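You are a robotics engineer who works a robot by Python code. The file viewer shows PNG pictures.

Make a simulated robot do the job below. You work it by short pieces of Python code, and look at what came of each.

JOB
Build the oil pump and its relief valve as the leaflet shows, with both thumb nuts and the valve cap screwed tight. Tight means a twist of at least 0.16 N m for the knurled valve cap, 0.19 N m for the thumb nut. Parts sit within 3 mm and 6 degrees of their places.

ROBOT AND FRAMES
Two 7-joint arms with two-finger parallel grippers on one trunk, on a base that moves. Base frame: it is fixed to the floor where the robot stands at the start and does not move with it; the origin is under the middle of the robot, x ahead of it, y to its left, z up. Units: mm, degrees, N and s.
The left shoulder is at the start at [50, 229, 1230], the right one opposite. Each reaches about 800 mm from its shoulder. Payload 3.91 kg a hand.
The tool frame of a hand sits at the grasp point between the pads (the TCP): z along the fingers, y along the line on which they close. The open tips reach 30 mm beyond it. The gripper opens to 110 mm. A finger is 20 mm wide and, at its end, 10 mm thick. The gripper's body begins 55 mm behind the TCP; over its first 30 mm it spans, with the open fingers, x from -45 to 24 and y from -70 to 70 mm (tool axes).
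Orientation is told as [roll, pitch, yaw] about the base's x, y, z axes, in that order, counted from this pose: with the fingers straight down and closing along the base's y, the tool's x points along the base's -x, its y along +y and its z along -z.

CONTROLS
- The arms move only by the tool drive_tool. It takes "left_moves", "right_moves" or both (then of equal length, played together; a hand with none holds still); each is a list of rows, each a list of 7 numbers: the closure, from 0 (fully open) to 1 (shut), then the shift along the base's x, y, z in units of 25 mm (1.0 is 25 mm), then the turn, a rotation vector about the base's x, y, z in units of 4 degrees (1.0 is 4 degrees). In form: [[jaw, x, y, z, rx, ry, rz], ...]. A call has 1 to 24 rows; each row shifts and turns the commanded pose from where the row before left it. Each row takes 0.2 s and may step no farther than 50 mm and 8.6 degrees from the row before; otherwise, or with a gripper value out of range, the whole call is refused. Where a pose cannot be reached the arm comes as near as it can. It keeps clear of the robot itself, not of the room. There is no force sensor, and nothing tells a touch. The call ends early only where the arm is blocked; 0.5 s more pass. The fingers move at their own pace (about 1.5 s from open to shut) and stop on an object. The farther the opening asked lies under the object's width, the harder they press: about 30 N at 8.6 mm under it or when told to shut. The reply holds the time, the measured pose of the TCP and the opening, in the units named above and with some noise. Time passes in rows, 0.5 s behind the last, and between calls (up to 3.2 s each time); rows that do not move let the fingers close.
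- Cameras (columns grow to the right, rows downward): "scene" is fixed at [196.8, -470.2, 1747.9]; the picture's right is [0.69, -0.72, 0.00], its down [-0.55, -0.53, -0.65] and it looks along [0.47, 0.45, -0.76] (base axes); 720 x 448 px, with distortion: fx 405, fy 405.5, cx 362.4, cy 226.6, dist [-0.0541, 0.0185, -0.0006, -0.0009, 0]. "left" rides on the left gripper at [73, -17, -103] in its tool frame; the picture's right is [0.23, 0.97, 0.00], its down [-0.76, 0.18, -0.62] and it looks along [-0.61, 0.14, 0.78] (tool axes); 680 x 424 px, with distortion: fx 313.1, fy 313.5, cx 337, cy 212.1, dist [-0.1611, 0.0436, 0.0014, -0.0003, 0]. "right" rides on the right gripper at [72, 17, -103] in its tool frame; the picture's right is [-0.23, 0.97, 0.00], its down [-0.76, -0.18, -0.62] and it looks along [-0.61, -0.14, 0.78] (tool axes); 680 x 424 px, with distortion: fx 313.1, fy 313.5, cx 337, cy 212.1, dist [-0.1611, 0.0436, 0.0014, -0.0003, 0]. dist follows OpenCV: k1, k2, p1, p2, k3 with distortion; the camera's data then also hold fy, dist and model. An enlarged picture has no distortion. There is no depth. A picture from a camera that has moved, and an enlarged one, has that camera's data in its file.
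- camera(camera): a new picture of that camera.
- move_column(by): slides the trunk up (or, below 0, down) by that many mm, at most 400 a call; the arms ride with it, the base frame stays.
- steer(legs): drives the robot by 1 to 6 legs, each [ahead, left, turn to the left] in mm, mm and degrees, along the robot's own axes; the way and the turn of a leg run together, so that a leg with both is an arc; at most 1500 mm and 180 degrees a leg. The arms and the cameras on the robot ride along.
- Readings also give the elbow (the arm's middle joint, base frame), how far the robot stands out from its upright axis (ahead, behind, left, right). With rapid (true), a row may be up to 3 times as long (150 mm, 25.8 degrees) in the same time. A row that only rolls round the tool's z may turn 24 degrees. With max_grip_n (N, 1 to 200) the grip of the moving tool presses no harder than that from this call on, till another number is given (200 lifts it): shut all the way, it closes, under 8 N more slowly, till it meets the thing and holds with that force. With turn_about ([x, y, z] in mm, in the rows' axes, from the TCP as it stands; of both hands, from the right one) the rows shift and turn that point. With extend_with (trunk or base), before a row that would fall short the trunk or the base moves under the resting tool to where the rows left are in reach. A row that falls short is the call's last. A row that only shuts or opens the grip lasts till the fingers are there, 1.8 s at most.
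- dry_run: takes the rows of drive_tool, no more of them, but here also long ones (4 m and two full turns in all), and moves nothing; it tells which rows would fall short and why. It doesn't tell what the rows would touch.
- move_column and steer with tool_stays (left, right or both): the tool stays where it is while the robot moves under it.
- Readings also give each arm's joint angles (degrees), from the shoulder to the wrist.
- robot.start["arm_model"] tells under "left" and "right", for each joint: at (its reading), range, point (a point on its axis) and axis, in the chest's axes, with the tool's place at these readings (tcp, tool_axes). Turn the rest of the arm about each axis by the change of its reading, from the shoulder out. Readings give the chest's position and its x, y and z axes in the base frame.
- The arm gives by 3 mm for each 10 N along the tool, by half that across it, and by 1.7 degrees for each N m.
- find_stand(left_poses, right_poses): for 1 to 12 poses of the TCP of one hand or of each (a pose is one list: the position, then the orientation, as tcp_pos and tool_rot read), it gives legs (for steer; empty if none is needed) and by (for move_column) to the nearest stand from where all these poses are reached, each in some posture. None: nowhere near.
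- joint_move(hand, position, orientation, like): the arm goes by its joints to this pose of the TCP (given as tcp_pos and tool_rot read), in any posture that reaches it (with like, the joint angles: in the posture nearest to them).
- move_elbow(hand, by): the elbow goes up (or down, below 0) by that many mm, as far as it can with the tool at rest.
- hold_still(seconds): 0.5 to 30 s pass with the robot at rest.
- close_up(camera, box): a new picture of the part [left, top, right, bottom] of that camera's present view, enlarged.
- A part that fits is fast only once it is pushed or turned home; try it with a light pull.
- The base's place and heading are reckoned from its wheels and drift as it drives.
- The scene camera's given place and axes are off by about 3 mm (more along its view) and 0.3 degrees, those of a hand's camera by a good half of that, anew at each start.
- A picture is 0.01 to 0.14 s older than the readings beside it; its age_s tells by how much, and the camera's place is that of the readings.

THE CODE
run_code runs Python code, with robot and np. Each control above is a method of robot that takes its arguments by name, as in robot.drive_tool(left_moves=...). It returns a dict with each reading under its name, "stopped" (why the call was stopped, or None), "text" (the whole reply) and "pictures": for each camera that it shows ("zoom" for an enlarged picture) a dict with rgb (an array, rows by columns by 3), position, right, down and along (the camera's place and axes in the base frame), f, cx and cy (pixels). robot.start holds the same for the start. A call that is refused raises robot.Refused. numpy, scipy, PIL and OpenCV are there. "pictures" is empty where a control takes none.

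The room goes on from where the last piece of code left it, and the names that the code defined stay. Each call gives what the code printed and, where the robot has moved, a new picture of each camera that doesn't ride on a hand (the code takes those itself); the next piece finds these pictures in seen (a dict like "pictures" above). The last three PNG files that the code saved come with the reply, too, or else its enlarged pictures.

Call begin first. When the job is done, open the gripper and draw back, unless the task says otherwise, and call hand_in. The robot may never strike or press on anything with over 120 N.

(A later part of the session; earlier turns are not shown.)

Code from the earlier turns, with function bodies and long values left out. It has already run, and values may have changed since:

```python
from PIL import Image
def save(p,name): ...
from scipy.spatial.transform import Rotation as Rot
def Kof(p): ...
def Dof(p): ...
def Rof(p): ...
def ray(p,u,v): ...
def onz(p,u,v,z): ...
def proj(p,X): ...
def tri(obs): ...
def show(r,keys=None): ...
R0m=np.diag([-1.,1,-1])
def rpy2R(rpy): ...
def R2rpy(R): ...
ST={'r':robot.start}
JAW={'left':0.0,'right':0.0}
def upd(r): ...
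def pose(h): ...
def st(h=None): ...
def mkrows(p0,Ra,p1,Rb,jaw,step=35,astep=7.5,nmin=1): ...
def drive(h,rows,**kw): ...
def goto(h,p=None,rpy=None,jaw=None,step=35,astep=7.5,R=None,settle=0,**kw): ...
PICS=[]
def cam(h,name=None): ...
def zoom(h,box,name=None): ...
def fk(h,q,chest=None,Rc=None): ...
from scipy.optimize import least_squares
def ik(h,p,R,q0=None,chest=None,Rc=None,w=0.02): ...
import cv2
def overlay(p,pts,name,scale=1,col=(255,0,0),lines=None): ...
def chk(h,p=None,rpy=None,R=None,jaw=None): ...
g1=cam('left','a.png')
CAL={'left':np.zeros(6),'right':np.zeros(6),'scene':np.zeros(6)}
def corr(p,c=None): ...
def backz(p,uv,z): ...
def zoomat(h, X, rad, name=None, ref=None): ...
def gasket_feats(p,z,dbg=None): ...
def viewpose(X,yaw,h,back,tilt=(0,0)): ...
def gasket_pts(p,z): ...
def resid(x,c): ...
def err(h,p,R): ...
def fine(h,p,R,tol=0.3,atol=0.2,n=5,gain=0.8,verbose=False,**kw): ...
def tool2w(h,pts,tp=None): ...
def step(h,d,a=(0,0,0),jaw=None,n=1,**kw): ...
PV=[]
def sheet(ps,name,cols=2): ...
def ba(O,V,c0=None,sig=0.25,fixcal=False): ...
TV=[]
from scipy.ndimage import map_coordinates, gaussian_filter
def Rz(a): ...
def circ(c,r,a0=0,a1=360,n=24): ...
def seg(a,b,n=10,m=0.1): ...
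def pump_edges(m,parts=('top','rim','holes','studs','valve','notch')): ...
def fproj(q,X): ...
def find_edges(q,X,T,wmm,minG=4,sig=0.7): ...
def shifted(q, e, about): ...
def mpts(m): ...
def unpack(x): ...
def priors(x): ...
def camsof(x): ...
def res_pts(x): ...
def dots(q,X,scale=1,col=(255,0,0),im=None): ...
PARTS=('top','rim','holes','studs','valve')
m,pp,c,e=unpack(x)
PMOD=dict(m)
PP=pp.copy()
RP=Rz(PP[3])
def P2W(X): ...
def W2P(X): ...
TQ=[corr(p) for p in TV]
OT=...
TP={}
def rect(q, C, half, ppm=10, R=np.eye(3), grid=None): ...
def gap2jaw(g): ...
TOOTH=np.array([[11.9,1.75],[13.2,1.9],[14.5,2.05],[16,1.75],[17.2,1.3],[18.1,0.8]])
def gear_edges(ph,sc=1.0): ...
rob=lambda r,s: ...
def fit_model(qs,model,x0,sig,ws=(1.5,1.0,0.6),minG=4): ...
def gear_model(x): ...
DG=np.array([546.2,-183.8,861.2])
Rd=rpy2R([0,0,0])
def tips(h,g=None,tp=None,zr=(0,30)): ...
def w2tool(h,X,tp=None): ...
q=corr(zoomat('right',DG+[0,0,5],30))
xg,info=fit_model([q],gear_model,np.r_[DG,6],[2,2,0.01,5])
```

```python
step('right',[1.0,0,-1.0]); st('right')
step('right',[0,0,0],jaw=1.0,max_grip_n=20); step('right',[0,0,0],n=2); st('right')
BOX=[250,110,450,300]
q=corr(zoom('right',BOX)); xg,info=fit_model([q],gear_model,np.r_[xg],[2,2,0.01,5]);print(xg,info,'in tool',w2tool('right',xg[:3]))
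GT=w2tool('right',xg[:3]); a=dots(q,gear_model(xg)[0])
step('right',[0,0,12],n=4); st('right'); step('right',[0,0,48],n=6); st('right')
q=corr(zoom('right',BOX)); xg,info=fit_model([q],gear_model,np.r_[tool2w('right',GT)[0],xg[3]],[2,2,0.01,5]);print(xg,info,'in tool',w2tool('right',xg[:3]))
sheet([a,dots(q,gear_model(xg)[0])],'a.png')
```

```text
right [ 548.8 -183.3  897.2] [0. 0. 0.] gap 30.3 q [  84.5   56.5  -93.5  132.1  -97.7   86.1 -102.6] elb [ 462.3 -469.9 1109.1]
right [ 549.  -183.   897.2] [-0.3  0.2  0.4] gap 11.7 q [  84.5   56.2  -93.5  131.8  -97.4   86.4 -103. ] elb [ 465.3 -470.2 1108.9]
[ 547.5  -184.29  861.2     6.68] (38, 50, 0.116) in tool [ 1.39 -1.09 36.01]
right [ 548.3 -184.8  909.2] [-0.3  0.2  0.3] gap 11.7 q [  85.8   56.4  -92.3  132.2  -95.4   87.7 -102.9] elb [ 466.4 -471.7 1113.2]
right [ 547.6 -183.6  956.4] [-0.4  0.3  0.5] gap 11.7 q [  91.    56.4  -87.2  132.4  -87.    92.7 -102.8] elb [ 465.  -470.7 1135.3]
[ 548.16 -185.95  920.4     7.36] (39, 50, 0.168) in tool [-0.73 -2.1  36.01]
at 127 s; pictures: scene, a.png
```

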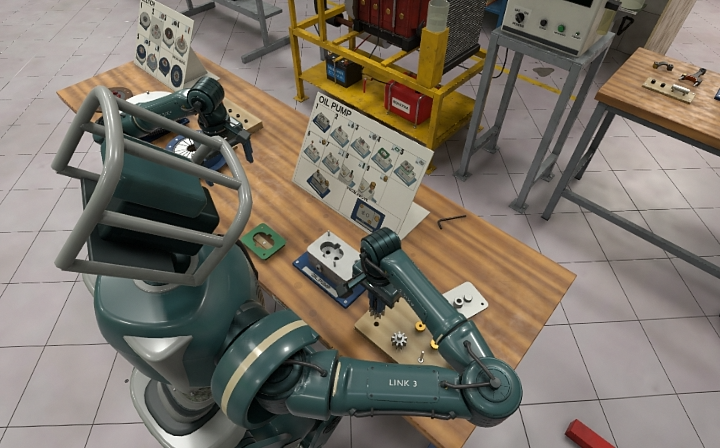

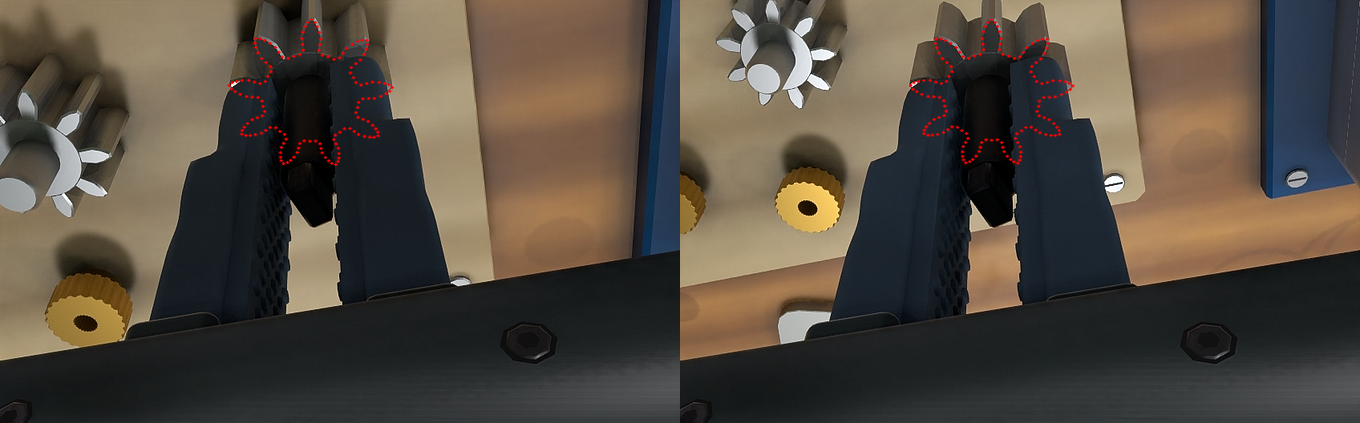

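```python
for p in PICS:
    if p['cam']=='right':
        p0,R=p['tcp']; print(p['id'],(p['position']-p0)@R,Rot.from_matrix(R.T@Rof(p).T).as_euler('xyz',degrees=True),p['age_s'])
for i in range(3):
    upd(robot.hold_still(seconds=0.5)); st('right')
    p=cam('right'); p0,R=p['tcp']; print(p['position'],(p['position']-p0)@R)
```

```text
0 [  72.48   16.49 -101.6 ] [-38.4   -0.09 102.99] 0.109
1 [  71.89   17.32 -102.99] [-38.51   0.07 103.14] 0.091
2 [  72.44   17.84 -104.02] [-38.44   0.   103.13] 0.087
3 [  73.3    17.15 -102.2 ] [-38.55  -0.03 103.07] 0.099
33 [  73.04   15.85 -103.84] [-38.4    0.2  103.14] 0.087
34 [  73.04   15.85 -103.84] [-38.4    0.2  103.14] 0.087
35 [  73.41   18.52 -102.98] [-38.54  -0.13 103.17] 0.117
36 [  73.41   18.52 -102.98] [-38.54  -0.13 103.17] 0.117
37 [  74.32   17.37 -103.79] [-38.73  -0.07 103.08] 0.112
38 [  74.32   17.37 -103.79] [-38.73  -0.07 103.08] 0.112
39 [  72.23   17.02 -103.09] [-38.44  -0.07 103.24] 0.092
40 [  72.23   17.02 -103.09] [-38.44  -0.07 103.24] 0.092
41 [  71.7    17.4  -102.49] [-38.57  -0.03 103.15] 0.089
42 [  71.7    17.4  -102.49] [-38.57  -0.03 103.15] 0.089
43 [  71.77   17.6  -102.07] [-38.6    0.03 103.09] 0.103
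44 [  71.77   17.6  -102.07] [-38.6    0.03 103.09] 0.103
45 [  74.2    15.88 -101.07] [-38.49  -0.02 103.08] 0.11
46 [  74.2    15.88 -101.07] [-38.49  -0.02 103.08] 0.11
47 [  71.81   15.94 -103.16] [-38.55  -0.01 103.11] 0.105
48 [  71.81   15.94 -103.16] [-38.55  -0.01 103.11] 0.105
49 [  72.15   17.17 -103.98] [-38.5   -0.03 103.07] 0.086
50 [  72.15   17.17 -103.98] [-38.5   -0.03 103.07] 0.086
51 [  73.92   16.59 -102.29] [-38.56   0.04 103.18] 0.099
52 [  73.92   16.59 -102.29] [-38.56   0.04 103.18] 0.099
53 [  73.12   17.3  -103.53] [-38.5   -0.   103.09] 0.093
54 [  73.12   17.3  -103.53] [-38.5   -0.   103.09] 0.093
55 [  72.12   16.9  -102.53] [-38.53   0.03 103.05] 0.09
56 [  72.12   16.9  -102.53] [-38.53   0.03 103.05] 0.09
57 [  73.45   16.17 -103.13] [-38.37  -0.01 103.04] 0.086
58 [  72.11   15.5  -103.83] [-38.59  -0.07 103.25] 0.098
right [ 547.6 -183.6  956.5] [-0.4  0.3  0.5] gap 11.7 q [  91.    56.4  -87.2  132.5  -87.    92.7 -102.8] elb [ 465.  -470.7 1135.3]
[ 475.8 -168.1 1060.5] [  72.21   15.4  -103.73]
right [ 547.6 -183.7  956.4] [-0.4  0.3  0.5] gap 11.7 q [  91.    56.4  -87.2  132.5  -87.    92.7 -102.8] elb [ 465.  -470.7 1135.3]
[ 475.8 -168.1 1060.4] [  72.2    15.5  -103.73]
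right [ 547.6 -183.7  956.4] [-0.4  0.3  0.5] gap 11.7 q [  91.    56.4  -87.2  132.5  -87.    92.7 -102.8] elb [ 465.  -470.7 1135.3]
[ 475.8 -168.1 1060.4] [  72.2    15.5  -103.73]
at 128 s; pictures: scene
```

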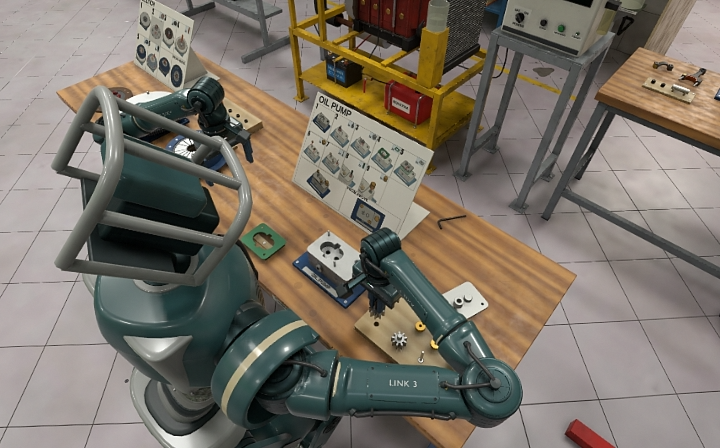

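```python
MOUNT={}
for h in('left','right'):
    L=[p for p in PICS if p['cam']==h]
    MOUNT[h]=(np.mean([(p['position']-p['tcp'][0])@p['tcp'][1] for p in L],0),Rot.from_matrix([p['tcp'][1].T@Rof(p).T for p in L]).mean().as_matrix())
    print(h,MOUNT[h][0],len(L))
MOUNT['right']=(np.array([72.4,16.9,-102.9]),MOUNT['right'][1]); MOUNT['left']=(np.array([72.7,-16.9,-102.9]),MOUNT['left'][1])
CMD={h:list(pose(h)) for h in('left','right')}; DEV={'left':[],'right':[]}
def drive(h,rows,**kw):
    for i in range(0,len(rows),24):
        rr=rows[i:i+24]; r=upd(robot.drive_tool(**{h+'_moves':rr},**kw)); JAW[h]=rr[-1][0]
        if r['stopped'] or 'out of reach' in r['text']:
            print('!! STOPPED/SHORT:',r['stopped'],[l for l in r['text'].split('\n') if 'reach' in l or 'block' in l]); CMD[h]=list(pose(h)); DEV[h]=[]
            raise RuntimeError('move fell short')
        for w in rr:
            CMD[h][0]=CMD[h][0]+25*np.array(w[1:4]); CMD[h][1]=Rot.from_rotvec(4*np.array(w[4:7]),degrees=True).as_matrix()@CMD[h][1]
        DEV[h].append(dev(h))
    return r
def dev(h):
    p,R=pose(h); return np.r_[p-CMD[h][0],Rot.from_matrix(R@CMD[h][1].T).as_rotvec(degrees=True)]
def resync(h,n=12):
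    d=np.mean(DEV[h][-n:],0); CMD[h][0]=CMD[h][0]+d[:3]; CMD[h][1]=Rot.from_rotvec(d[3:],degrees=True).as_matrix()@CMD[h][1]; DEV[h]=[v-d for v in DEV[h]]; print('resync',h,d)
def goto(h,p=None,rpy=None,jaw=None,step=35,astep=7.5,R=None,settle=0,**kw):
    p0,Ra=CMD[h]
    p1=p0 if p is None else np.array(p,float)
    Rb=R if R is not None else (Ra if rpy is None else rpy2R(rpy))
    j=JAW[h] if jaw is None else jaw
    return drive(h,mkrows(p0,Ra,p1,Rb,j,step,astep)+[[float(j),0,0,0,0,0,0]]*settle,**kw)
def st(h=None):
    r=ST['r']
    for hh in ([h] if h else ['left','right']):
        print(hh,'cmd',CMD[hh][0],R2rpy(CMD[hh][1]),'dev',dev(hh),'gap',r[hh+'_finger_gap'],'q',np.round(r[hh+'_joint angles']))
def atpose(p,tp):
    m=MOUNT[p['cam']]; q=dict(p); q['position']=tp[0]+tp[1]@m[0]; q['right'],q['down'],q['along']=(tp[1]@m[1]).T; return corr(q)
def intool(p): return atpose(p,(np.zeros(3),np.eye(3)))
def look(h,X,rad):
    # enlarged view round the world point X; the picture carries the commanded pose
    ref=dict(FULL[h]); q=atpose(ref,CMD[h]); uv,d=fproj(q,X); uv=uv[0]; wy=rad*ref['f']/d[0]; H,W=424,680; wy=max(wy,H/12); wx=wy*W/H
    l=np.clip(uv[0]-wx,0,max(0,W-2*wx));t=np.clip(uv[1]-wy,0,max(0,H-2*wy))
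    p=zoom(h,[l,t,min(W,l+2*wx),min(H,t+2*wy)]); p['cmd']=(CMD[h][0].copy(),CMD[h][1].copy()); p['gap']=ST['r'][h+'_finger_gap']
    p['sm']=gaussian_filter(np.asarray(p['rgb'],float),(0.7,0.7,0)); return p
FULL={'left':g1,'right':PV[0]['full']}
ROBS=Rot.from_euler('x',-90,degrees=True).as_matrix()@rpy2R([0,0,90])
chk('left',[585,230,1000],R=ROBS)
goto('left',[585,230,1000],R=ROBS); st('left'); print(ST['r']['left_elbow'])
goto('left',[585,180,930],step=20,settle=1); st('left'); print(ST['r']['left_elbow'])
p=cam('left','a.png')
```

```text
left [  72.96  -16.58 -104.48] 26
right [  72.72   16.79 -102.99] 33
every row is in reach
code41:45: UserWarning: Gimbal lock detected. Setting third angle to zero since it is not possible to uniquely determine all angles.
  goto('left',[585,230,1000],R=ROBS); st('left'); print(ST['r']['left_elbow'])
left cmd [ 585.  230. 1000.] [-90.  90.   0.] dev [ 1.3  -0.9  -0.5  -0.19 -0.06  0.5 ] gap 110.0 q [  51.   78.  -70.  106.   -5.   64. -108.]
[319.3, 528.6, 1082.6]
code41:46: UserWarning: Gimbal lock detected. Setting third angle to zero since it is not possible to uniquely determine all angles.
  goto('left',[585,180,930],step=20,settle=1); st('left'); print(ST['r']['left_elbow'])
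left cmd [585. 180. 930.] [-90.  90.   0.] dev [-0.   -1.   -1.   -0.03 -0.1  -0.1 ] gap 110.0 q [  49.   70.  -78.  104.   -6.   57. -116.]
[350.1, 514.4, 1048.1]
at 133 s; pictures: scene, a.png
```

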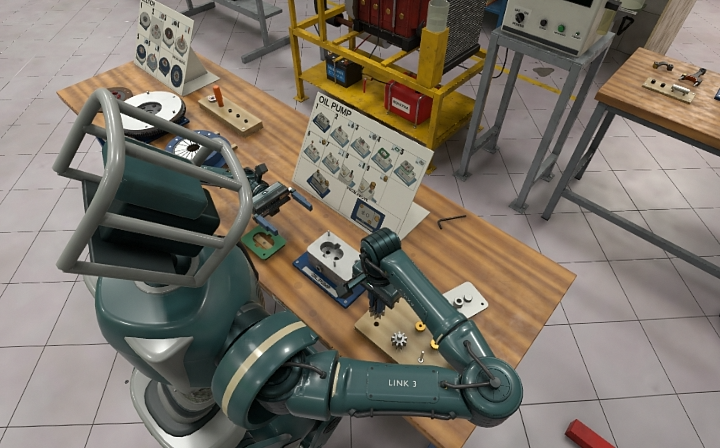

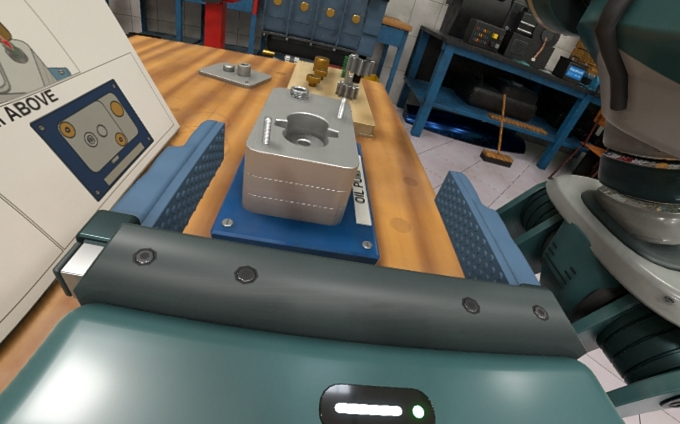

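```python
import warnings; warnings.filterwarnings('ignore')
def hullmask(q,boxes,uv,pad=4):
    m=np.zeros(q['rgb'].shape[:2],np.uint8)
    for B in boxes:
        u,d=fproj(q,B)
        if (d<=5).any(): u=u[d>5]
        if len(u)>2: cv2.fillConvexPoly(m,cv2.convexHull(np.clip(u,-20000,20000).astype(np.int32)),1)
    m=cv2.dilate(m,np.ones((2*pad+1,)*2,np.uint8)); H,W=m.shape
    return m[np.clip(uv[:,1].round().astype(int),0,H-1),np.clip(uv[:,0].round().astype(int),0,W-1)]>0
def box(x,y,z): return np.array([[a,b,c] for a in x for b in y for c in z],float)
def handboxes(tp,g):
    B=[box((-11,11),(s*g/2,s*(g/2+12)),(0,31)) for s in(-1,1)]+[box((-12,12),(s*g/2,s*(g/2+19)),(-55,14)) for s in(-1,1)]+[box((-45,25),(-70,70),(-75,-54))]
    return [b@tp[1].T+tp[0] for b in B]
def cyl(c,r,z0,z1): return np.vstack([circ([c[0],c[1],z],r,n=16)[0] for z in(z0,z1)])
def tpshift(tp,e): return (tp[0]+e[:3],Rot.from_rotvec(np.radians(e[3:6])).as_matrix()@tp[1])
def register(p,occ=(),parts=PARTS,edges=None,ws=(2.5,1.2,0.7),e0=None,sig=(1.5,0.35)):
    X,T=pump_edges(PMOD,parts) if edges is None else edges; X=P2W(X);T=T@RP.T; e=np.zeros(6) if e0 is None else np.array(e0,float)
    for w in ws:
        tp=tpshift(p['cmd'],e); q=atpose(p,tp); uv,n,ok=find_edges(q,X,T,w)
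        ok&=~hullmask(q,handboxes(tp,p['gap'])+list(occ),fproj(q,X)[0])
        def res(e):
            q=atpose(p,tpshift(p['cmd'],e)); u,d=fproj(q,X); return (((u-uv)*n).sum(1)*d/q['f'])[ok]
        e=least_squares(lambda e:np.r_[rob(res(e),max(0.12,w/5)),e[:3]/sig[0],e[3:]/sig[1]],e).x
    r=res(e); tp=tpshift(p['cmd'],e); q=atpose(p,tp); q['tp']=tp; q['used']=X[ok]; q['e']=e
    print('reg',p['cam'],'e',e,'n',int((abs(r)<0.25).sum()),'/',len(r),'med',round(float(np.median(abs(r))),3)); return q
qt=intool(PICS[58])
def gear_tool(x):
    X,T=gear_edges(x[3]); return X@R0m+x[:3],T@R0m
xt,info=fit_model([qt],gear_tool,[0.3,-0.3,36,6.7],[2,2,0.01,5]); print('gear in tool',xt,info)
HD=P2W([0,15.95,0]); HI=P2W([0,-15.95,0]); print(HD,HI)
Rd=rpy2R([0,0,-5.5])
goto('right',[548,-184,1015],step=20); goto('right',[HD[0],HD[1],1015],R=Rd,step=25); goto('right',[HD[0],HD[1],975],step=10,settle=1); st('right')
pr=look('right',P2W([0,-5,0]),60); pl=look('left',P2W([0,10,12]),45)
gocc=cyl(HD,20,975-80,975-30)
qr=register(pr,[gocc]); ql=register(pl,[gocc],parts=('top','rim','studs'),ws=(4,2.5,1.2,0.7),sig=(3,0.5))
sheet([dots(qr,qr['used']),dots(ql,ql['used'])],'a.png')
```

```text
gear in tool [ 0.05 -0.59 36.    6.02] (37, 57, 0.152)
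[602.24  43.18 888.16] [602.95  11.28 888.16]
right cmd [602.24  43.18 975.  ] [ 0.   0.  -5.5] dev [ 0.26  0.32 -1.2  -0.12 -0.19 -0.2 ] gap 11.7 q [ 96.  10. -90.  98. -84.  90. -85.]
reg right e [-1.    0.75 -0.35 -0.19 -0.41 -0.04] n 115 / 130 med 0.045
reg left e [-0.08 -5.07 -3.59 -0.19  0.36 -0.07] n 61 / 69 med 0.057
at 137 s; pictures: scene, a.png
```

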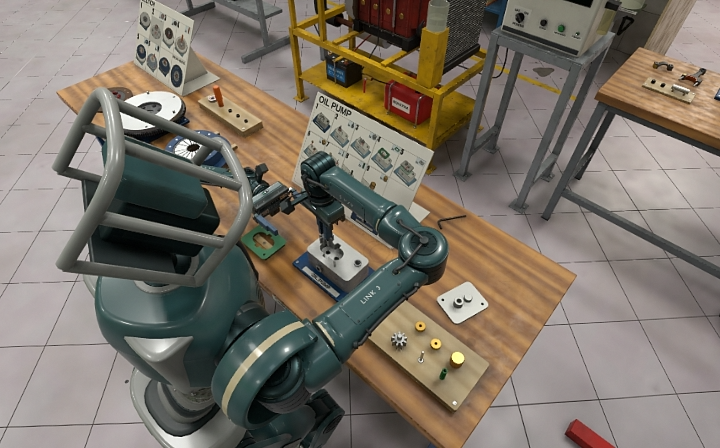

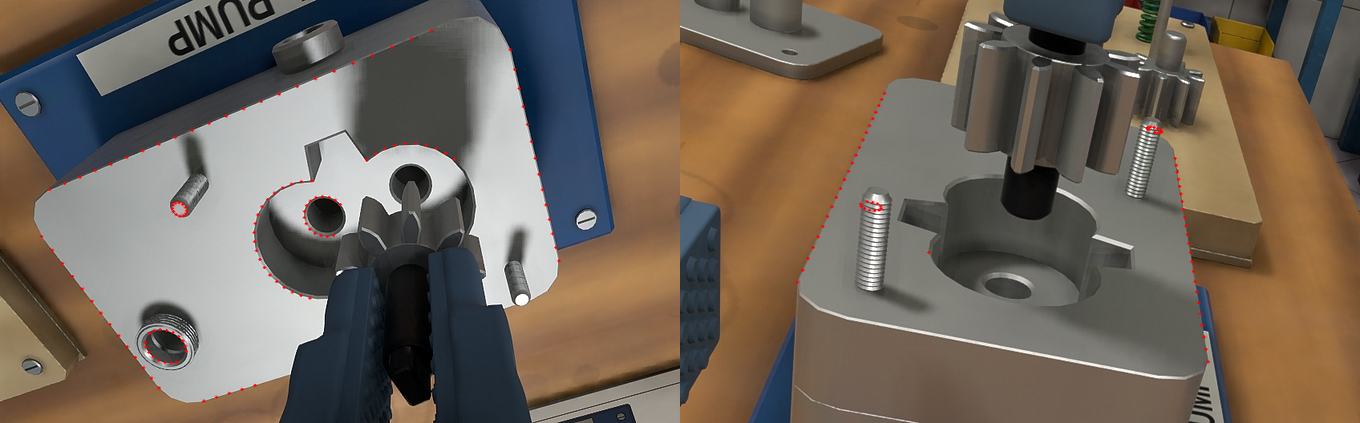

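```python
def pnp(p,pairs,sig=(4,0.6)):
    X=P2W([a for a,b in pairs]);uv=np.array([b for a,b in pairs],float)
    def res(e):
        q=atpose(p,tpshift(p['cmd'],e));u,d=fproj(q,X);return ((u-uv)*d[:,None]/q['f']).ravel()
    e=least_squares(lambda e:np.r_[res(e)/0.3,e[:3]/sig[0],e[3:]/sig[1]],np.zeros(6)).x; print('pnp',e,res(e)); return e
eL=pnp(pl,[([30,41,21],(197,190)),([-30,-41,21],(472,120)),([30,41,0],(190,287)),([-30,-41,0],(457,195)),([0,16,-21.8],(328,287)),([28.7,-6.3,0],(226,199)),([28.7,6.3,0],(217,219)),([-28.7,-6.3,0],(454,246)),([-28.7,6.3,0],(451,268))])
ql=register(pl,[gocc],parts=('top','rim','studs'),ws=(1.0,0.7),e0=eL,sig=(4,0.6)); eL=ql['e']
def sil(q,c,r,z0,z1,n=8,ax=(0,0,1)):
    # the two outline edges of an upright cylinder as this camera sees it
    c=np.array(c,float)[:2]; v=q['position'][:2]-c; D=np.linalg.norm(v); a=np.arctan2(v[1],v[0]); b=np.arccos(r/D); E=[]
    for s in(-1,1):
        pt=c+r*np.array([np.cos(a+s*b),np.sin(a+s*b)]); E.append(seg([*pt,z0],[*pt,z1],n,0))
    return np.vstack([e[0] for e in E]),np.vstack([e[1] for e in E])
def cat(*E): return np.vstack([e[0] for e in E]),np.vstack([e[1] for e in E])
gw=tool2w('right',xt[:3],qr['tp'])[0]; print('gear by right cam (pump frame)',W2P(gw))
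X=cat(sil(ql,gw,6,gw[2]-38,gw[2]-26),circ(gw+[0,0,-38],5.5),gear_model(np.r_[gw,xt[3]-5.5]))[0]
Image.fromarray(dots(ql,X,2,(0,255,0),dots(ql,ql['used'],2))).save('a.png')
```

```text
pnp [-6.03 14.82  2.17  0.47 -0.41  1.68] [ 0.27 -0.88  0.01 -0.76  0.27 -2.48 -0.46 -1.51 -1.58 11.63  1.25 -1.3   1.42 -1.27 -0.94 -1.59 -0.21 -1.78]
reg left e [-1.1   5.14 -3.94 -0.26 -0.41 -0.04] n 52 / 64 med 0.07
gear by right cam (pump frame) [-0.85 16.01 50.49]
at 137 s; pictures: a.png
```

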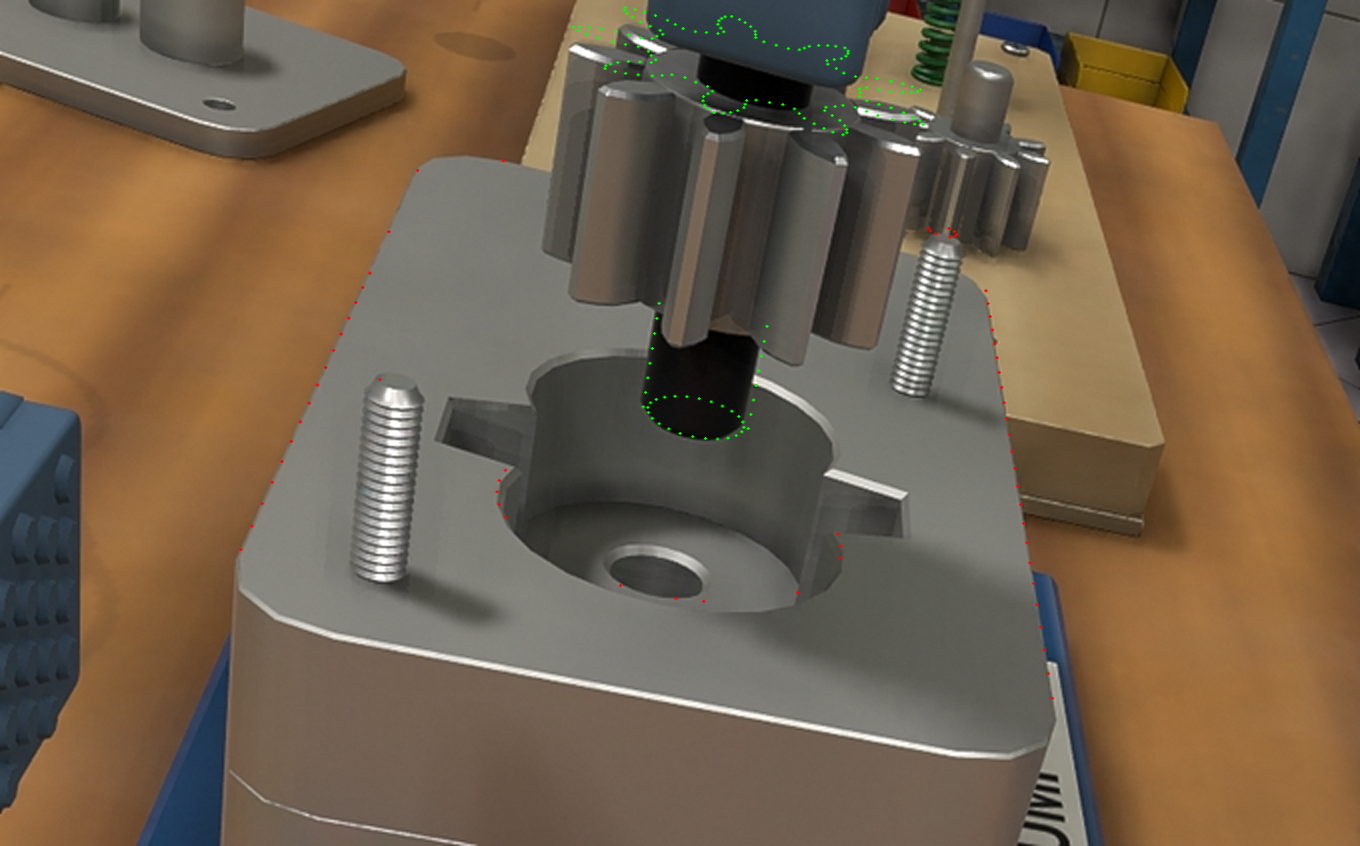

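```python
eL=pnp(pl,[([30,41,21],(197,190)),([-30,-41,21],(472,120)),([30,41,0],(190,285)),([-30,-41,0],(456,194)),([0,-16,-21.8],(328,286)),([28.7,-6.3,0],(225,198.5)),([28.7,6.3,0],(217,220)),([-28.7,-6.3,0],(454,246)),([-28.7,6.3,0],(451,268))])
LPARTS=('top','rim','studs','notch')
ql=register(pl,[gocc],parts=LPARTS,ws=(0.8,0.6),e0=eL,sig=(4,0.6)); eL=ql['e']
X=cat(sil(ql,gw,6,gw[2]-38,gw[2]-26),circ(gw+[0,0,-38],5.5),gear_model(np.r_[gw,xt[3]-5.5]))[0]
Image.fromarray(dots(ql,X,2,(0,255,0),dots(ql,ql['used'],2))).save('a.png')
```

```text
pnp [-1.06  4.68 -2.62 -0.14  0.17  0.18] [-0.04  0.1   0.05 -0.05 -0.37 -0.03 -0.48  0.17  0.32 -0.44 -0.06  0.13  0.12 -0.04 -0.3   0.12  0.76  0.07]
reg left e [-0.08  2.77 -3.49 -0.15  0.41 -0.11] n 99 / 121 med 0.061
at 137 s; pictures: a.png
```

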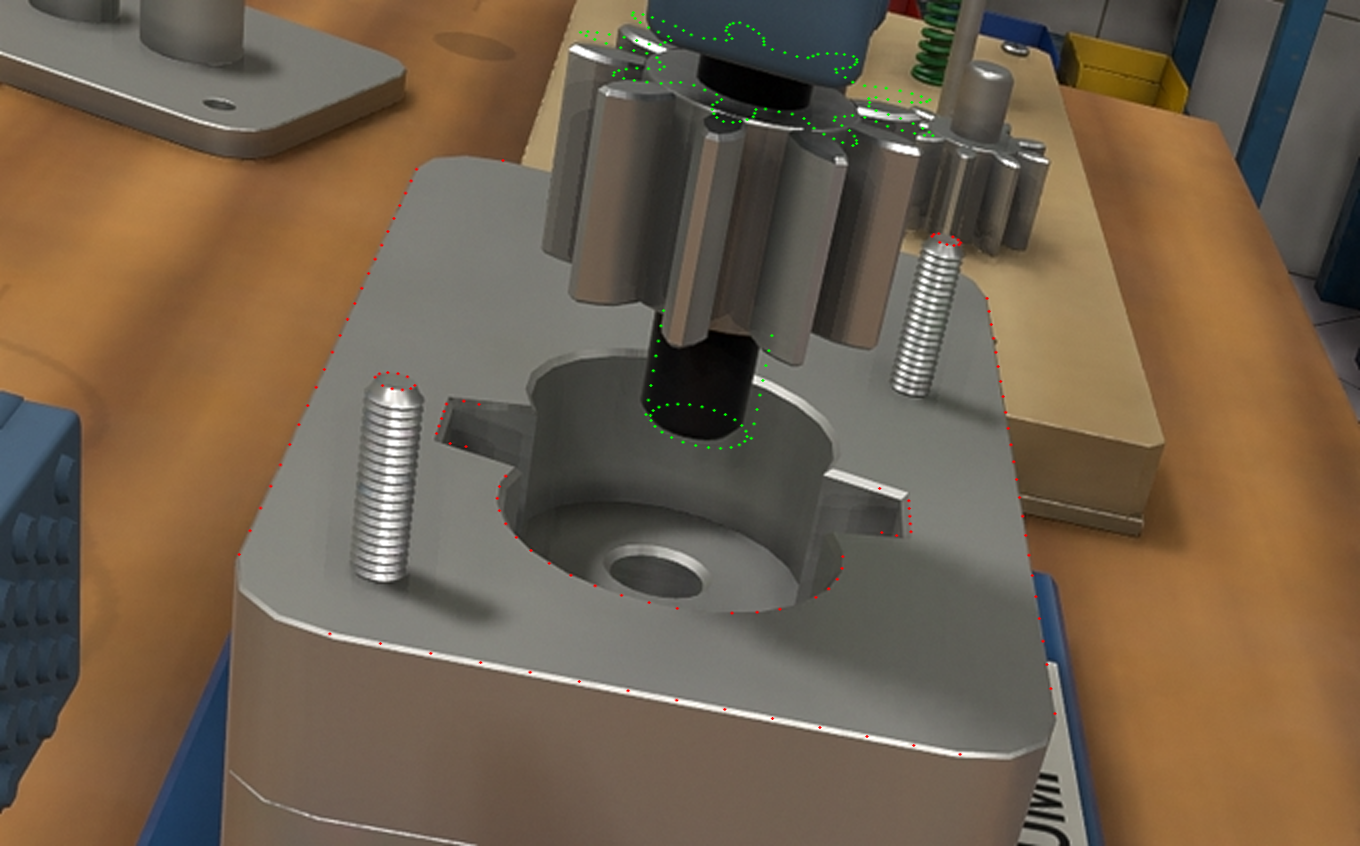

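```python
def fit2(items,x0,sig,ws=(1.5,0.8,0.5),minG=4):
    # items: (picture, model(x)->(X,T), occluders)
    x0=np.array(x0,float);x=x0.copy();sig=np.array(sig,float)
    for w in ws:
        ED=[]
        for q,mod,occ in items:
            X,T=mod(x);uv,n,ok=find_edges(q,X,T,w,minG)
            if len(occ): ok&=~hullmask(q,occ,fproj(q,X)[0],2)
            ED.append((uv,n,ok))
        def res(x):
            r=[]
            for (q,mod,occ),(uv,n,ok) in zip(items,ED):
                u,d=fproj(q,mod(x)[0]); r.append((((u-uv)*n).sum(1)*d/q['f'])[ok])
            return r
        x=least_squares(lambda x:np.r_[rob(np.concatenate(res(x)),max(0.15,w/4)),(x-x0)/sig],x).x
    print('  fit',[(int((abs(r)<0.25).sum()),len(r)) for r in res(x)]); return x
hb=handboxes(qr['tp'],pr['gap'])
x=fit2([(ql,lambda x:sil(ql,x,6,x[2]-35,x[2]-27,10),[]),(ql,gear_model,hb),(qr,gear_model,hb)],np.r_[gw+[1,-0.2,-1.8],0.8],[2,2,2,4])
print('gear in pump frame',W2P(x[:3]),'phase',x[3]-PP[3],'in tool',w2tool('right',x[:3],qr['tp']))
GT=w2tool('right',x[:3],qr['tp'])
X=cat(sil(ql,x,6,x[2]-36,x[2]-26),circ(x[:3]+[0,0,-36],5.8),gear_model(x))[0]
sheet([dots(ql,X,1,(0,255,0)),dots(qr,gear_model(x)[0],1,(0,255,0))],'a.png')
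```

```text
fit [(11, 20), (71, 88), (28, 32)]
gear in pump frame [-0.07 15.73 49.02] phase -0.7474359296373712 in tool [-0.75 -0.77 37.48]
at 137 s; pictures: a.png
```

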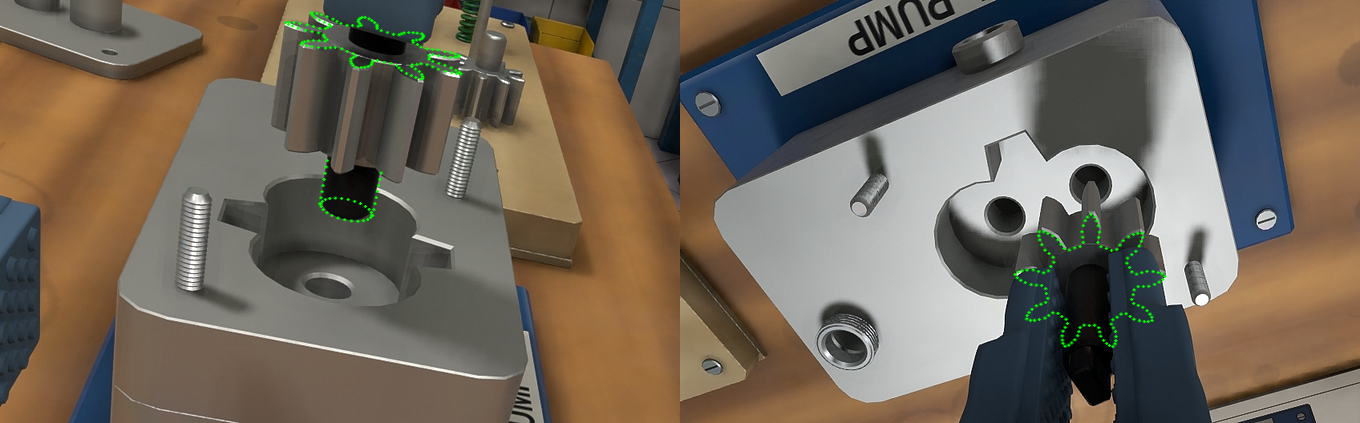

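```python
def both(Xc,occ,radr=60,radl=45,lparts=LPARTS,rparts=PARTS,redges=None,ledges=None):
    global eL,eR
    pr=look('right',Xc,radr); pl=look('left',Xc+np.array([0,0,8]),radl)
    qr=register(pr,occ,parts=rparts,edges=redges,e0=eR,ws=(1.5,1.0,0.6)); eR=qr['e']
    hb=handboxes(qr['tp'],pr['gap'])
    ql=register(pl,list(occ)+hb,parts=lparts,edges=ledges,ws=(1.2,0.8,0.6),e0=eL,sig=(4,0.6)); eL=ql['e']
    return qr,ql,hb
eR=qr['e']
def gearcheck(target,ph):
    g0=tool2w('right',GT,tpshift(CMD['right'],eR))[0]
    qr,ql,hb=both(P2W([0,0,0]),[cyl(g0,20,max(g0[2]-22,888),g0[2]),cyl(g0,7,max(g0[2]-37,888),g0[2])])
    g0=tool2w('right',GT,qr['tp'])[0]
    x=fit2([(ql,gear_model,hb),(qr,gear_model,hb)],np.r_[g0,ph],[1,1,1,3],ws=(0.8,0.5))
    print('gear in pump frame',W2P(x[:3]),'pred',W2P(g0),'phase',round(x[3]-PP[3],1),'in tool',w2tool('right',x[:3],qr['tp']))
    sheet([dots(ql,gear_model(x)[0],1,(0,255,0)),dots(qr,gear_model(x)[0],1,(0,255,0))],'a.png'); return x
step('right',[0.05,0.2,-24],n=5); st('right')
x=gearcheck(HD,0.5)
```

```text
right cmd [602.29  43.38 951.  ] [ 0.   0.  -5.5] dev [-0.09 -0.08 -0.6  -0.12 -0.19 -0.2 ] gap 11.7 q [ 94.  10. -92.  98. -86.  88. -85.]
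reg right e [-1.23 -0.03  0.61 -0.16 -0.4  -0.1 ] n 111 / 115 med 0.04
reg left e [-0.05  2.64 -3.49 -0.16  0.49 -0.09] n 98 / 125 med 0.075
  fit [(66, 75), (28, 30)]
gear in pump frame [-0.56 15.   26.11] pred [-0.27 15.18 25.98] phase -1.4 in tool [-0.48 -0.98 37.35]
at 139 s; pictures: scene, a.png
```

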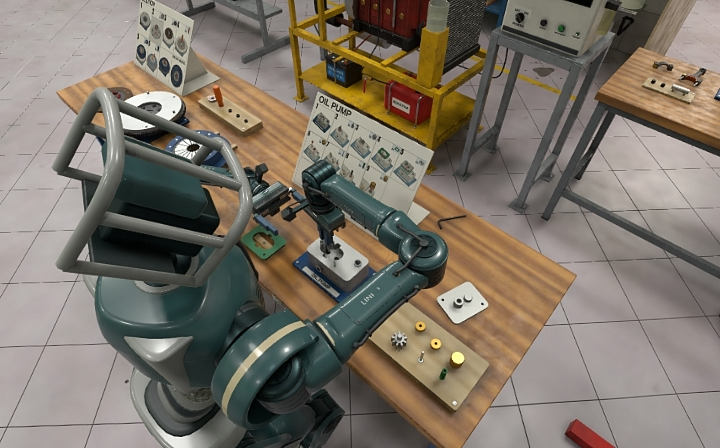

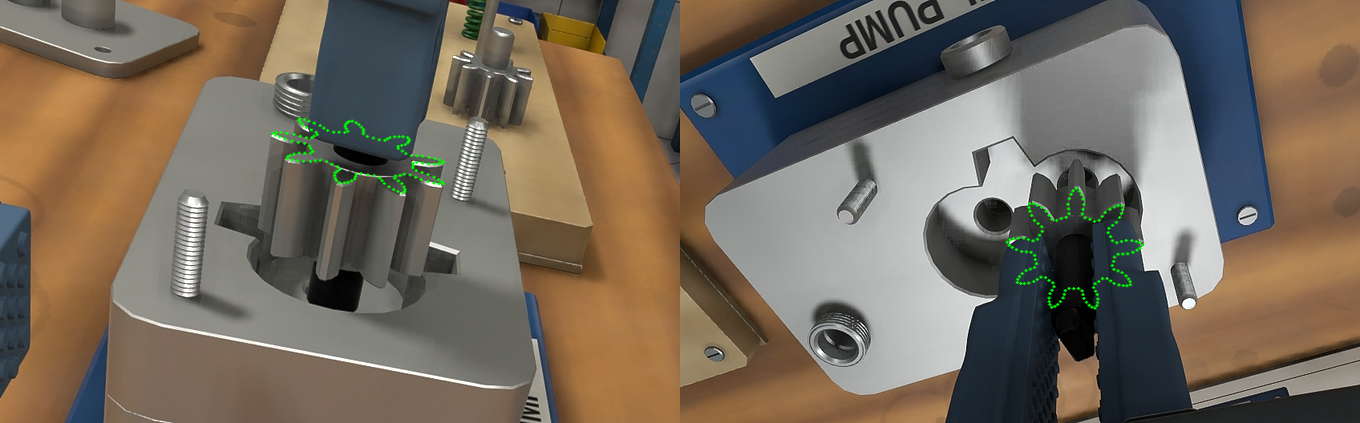

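```python
step('right',[0.35,0.85,-2],n=2); st('right')
x=gearcheck(HD,0)
d=HD[:2]-x[:2]
if np.abs(d).max()<0.55:
    step('right',[d[0]*0.7,d[1]*0.7,-8],n=4); st('right'); x=gearcheck(HD,0)
```

```text
right cmd [602.64  44.23 949.  ] [ 0.   0.  -5.5] dev [ 1.26  0.47  0.5  -0.12 -0.19 -0.2 ] gap 11.7 q [ 94.  10. -92.  98. -87.  88. -85.]
reg right e [-0.84 -0.45  0.25 -0.16 -0.44 -0.08] n 112 / 118 med 0.046
reg left e [-0.17  2.12 -3.41 -0.11  0.42 -0.08] n 97 / 121 med 0.079
  fit [(58, 75), (28, 28)]
gear in pump frame [ 0.13 15.41 23.95] pred [ 0.51 15.59 23.63] phase -1.6 in tool [-0.4  -1.   37.15]
right cmd [602.53  44.6  941.  ] [ 0.   0.  -5.5] dev [-0.63 -1.   -0.5  -0.12 -0.19 -0.2 ] gap 11.7 q [ 93.  10. -93.  98. -88.  88. -85.]
reg right e [-1.4  -0.3  -0.23 -0.21 -0.36 -0.08] n 110 / 118 med 0.06
reg left e [-0.18  1.99 -3.42 -0.11  0.36 -0.1 ] n 96 / 107 med 0.044
  fit [(49, 72), (28, 30)]
gear in pump frame [-0.47 15.96 15.45] pred [-0.19 16.1  15.15] phase -1.5 in tool [-0.5  -0.95 37.17]
at 141 s; pictures: scene, a.png
```

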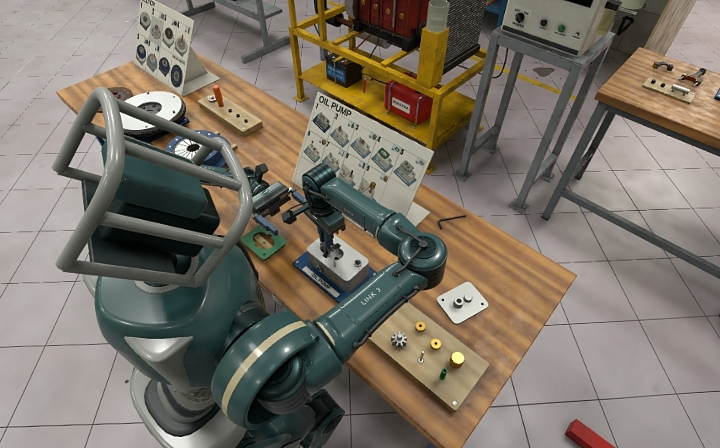

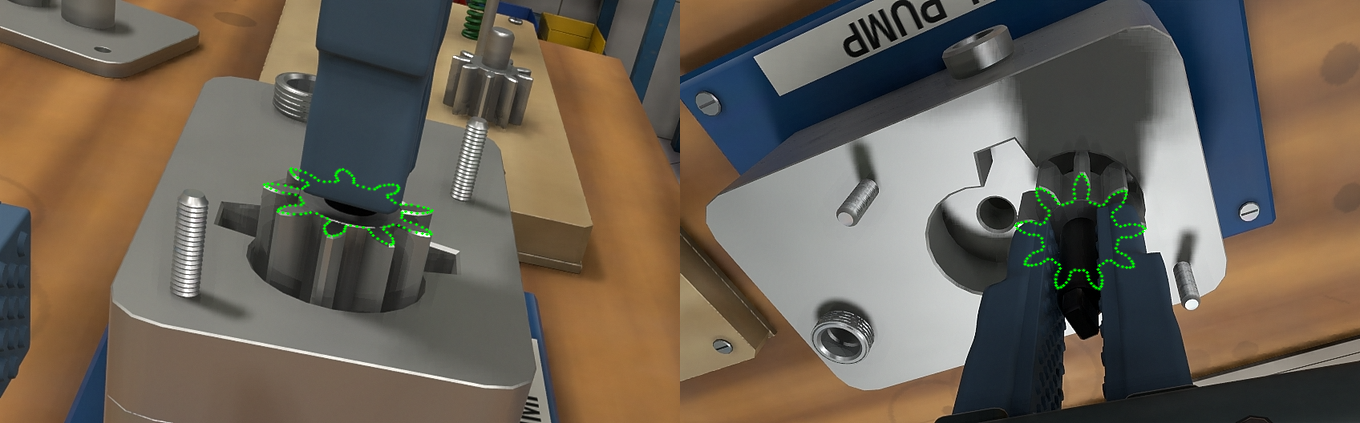

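```python
step('right',[0.25,0,-6],n=4); st('right'); x=gearcheck(HD,0)
if W2P(x[:3])[2]<10.6:
    step('right',[0,0,-9],n=5); st('right'); x=gearcheck(HD,0)
```

```text
right cmd [602.78  44.6  935.  ] [ 0.   0.  -5.5] dev [-0.58 -0.8  -0.3  -0.22 -0.18 -0.2 ] gap 11.7 q [ 92.  10. -93.  98. -88.  87. -85.]
reg right e [-1.14 -0.36  0.14 -0.21 -0.35 -0.08] n 110 / 119 med 0.053
reg left e [-0.14  1.98 -3.49 -0.11  0.4  -0.09] n 104 / 114 med 0.055
  fit [(52, 74), (24, 31)]
gear in pump frame [ 0.1  15.77  9.25] pred [ 0.31 16.03  9.51] phase -1.7 in tool [-0.57 -1.06 37.73]
right cmd [602.78  44.6  926.  ] [ 0.   0.  -5.5] dev [ 0.42 -1.5  -0.6   0.2  -0.02 -0.1 ] gap 11.7 q [ 92.  10. -94.  98. -89.  86. -85.]
reg right e [-0.79 -0.29  0.15 -0.2  -0.23 -0.08] n 107 / 118 med 0.053
reg left e [-0.21  1.78 -3.4  -0.1   0.39 -0.1 ] n 100 / 115 med 0.049
  fit [(47, 74), (22, 28)]
gear in pump frame [ 0.32 15.9   0.25] pred [ 0.58 16.1   0.52] phase -1.4 in tool [-0.52 -1.   37.74]
at 143 s; pictures: scene, a.png
```

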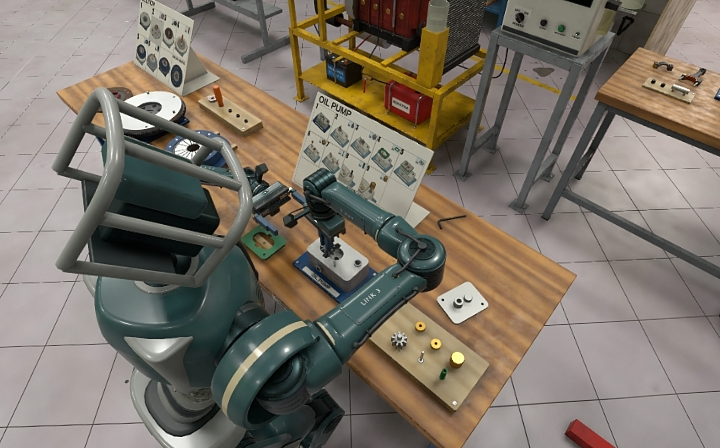

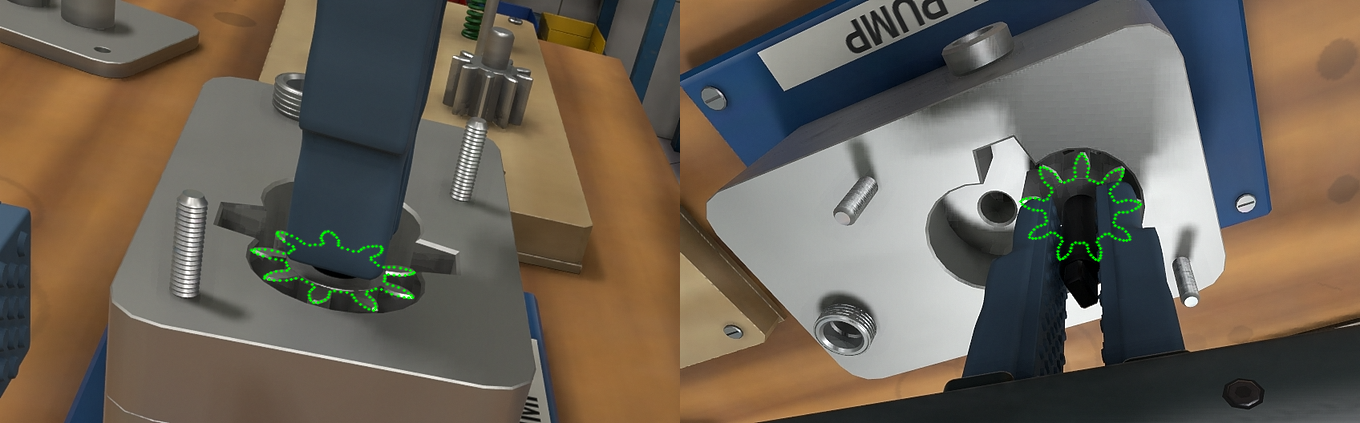

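```python
step('right',[0,0,-1.5],n=2); st('right')
step('right',[0,0,0],jaw=gap2jaw(34)); step('right',[0,0,0],n=2); st('right')
goto('right',[602.5,43.5,990],step=12,settle=1)
g0=HD.copy(); shaft=cyl(HD,6.5,888,932)
qr,ql,hb=both(P2W([0,0,0]),[shaft],rparts=('top','rim','studs','valve'))
xd=fit2([(ql,gear_model,hb+[shaft]),(qr,gear_model,hb+[shaft])],np.r_[g0,0],[1,1,1,3],ws=(0.8,0.5)); print(W2P(xd[:3]),xd[3]-PP[3])
sheet([dots(ql,gear_model(xd)[0],1,(0,255,0)),dots(qr,gear_model(xd)[0],1,(0,255,0)),ql,qr],'a.png')
```

```text
right cmd [602.78  44.6  924.5 ] [ 0.   0.  -5.5] dev [ 0.52 -1.4   0.7   0.11  0.09 -0.  ] gap 11.7 q [ 92.  10. -94.  98. -89.  86. -85.]
right cmd [602.78  44.6  924.5 ] [ 0.   0.  -5.5] dev [ 0.62  0.3   0.6   0.22  0.18 -0.2 ] gap 33.5 q [ 91.  10. -94.  98. -89.  86. -85.]
reg right e [-0.68 -0.8   0.43  0.31 -0.07 -0.12] n 129 / 132 med 0.041
reg left e [-0.22  2.65 -3.4  -0.16  0.44 -0.1 ] n 121 / 148 med 0.061
  fit [(87, 97), (93, 108)]
[ 0.01 16.23 -0.49] -0.9057259403566125
at 147 s; pictures: scene, a.png
```

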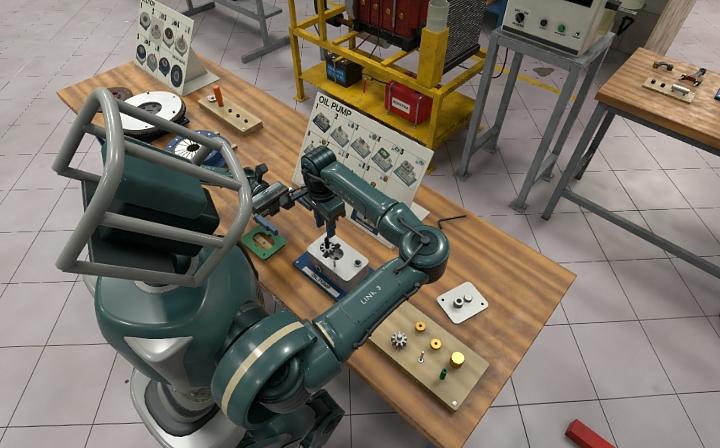

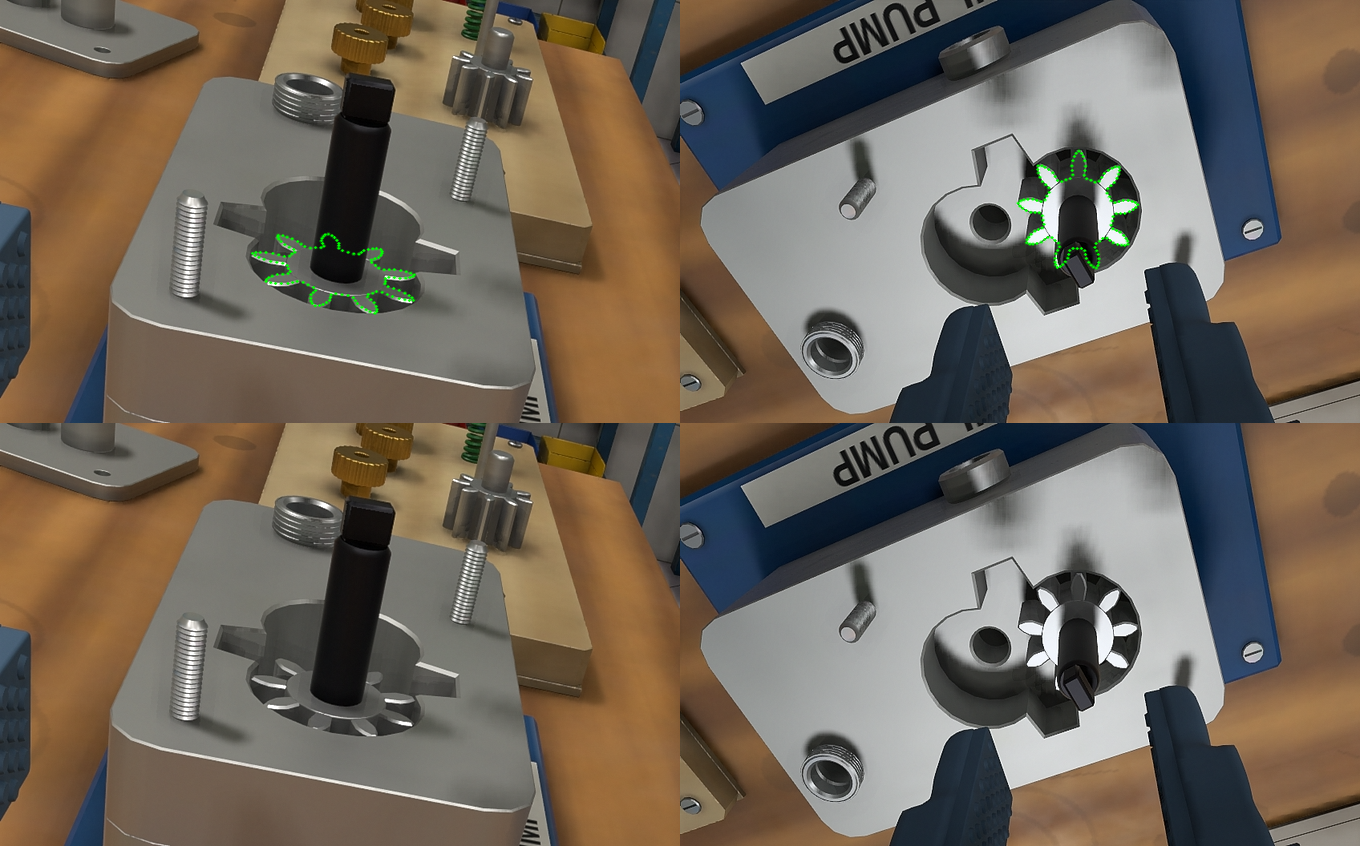

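```python
IG=np.array([548.0,-253.4,861.0]); Ri=rpy2R([0,0,-70])
goto('right',[590,0,1000]); goto('right',[IG[0],IG[1],990],R=Ri,jaw=gap2jaw(32)); goto('right',[IG[0],IG[1],915],step=12,settle=1); st('right')
def gearin(G0,ph,rad=30):
    p=look('right',G0+[0,0,3],rad); q=atpose(p,p['cmd']); hb=handboxes(p['cmd'],p['gap'])+[cyl(G0,6.3,G0[2],G0[2]+14.5)]
    x=fit2([(q,gear_model,hb)],np.r_[G0,ph],[2,2,0.01,5],ws=(2,1.0,0.6)); print(x,'in tool',w2tool('right',x[:3],p['cmd']))
    Image.fromarray(dots(q,tips('right',tp=p['cmd']),2,(0,255,0),dots(q,gear_model(x)[0],2))).save('a.png'); return x
xi=gearin(IG,1.2)
goto('right',[xi[0],xi[1],896],step=6,settle=1); st('right'); xi=gearin(IG,1.2)
```

```text
right cmd [ 548.  -253.4  915. ] [  0.   0. -70.] dev [-0.   -1.4  -0.6   0.1  -0.28 -0.2 ] gap 31.4 q [ 91.  72. -97. 133. -94.  85. -46.]
  fit [(80, 115)]
[ 549.78 -252.    861.      1.53] in tool [ 0.71  2.15 54.  ]
right cmd [ 549.78 -252.    896.  ] [  0.   0. -70.] dev [-0.38 -0.9   2.3   0.1  -0.28 -0.2 ] gap 31.4 q [ 88.  71. -98. 132. -97.  83. -46.]
  fit [(71, 103)]
[ 549.1  -251.3   861.      0.62] in tool [ 0.89 -0.39 35.  ]
at 153 s; pictures: scene, a.png
```

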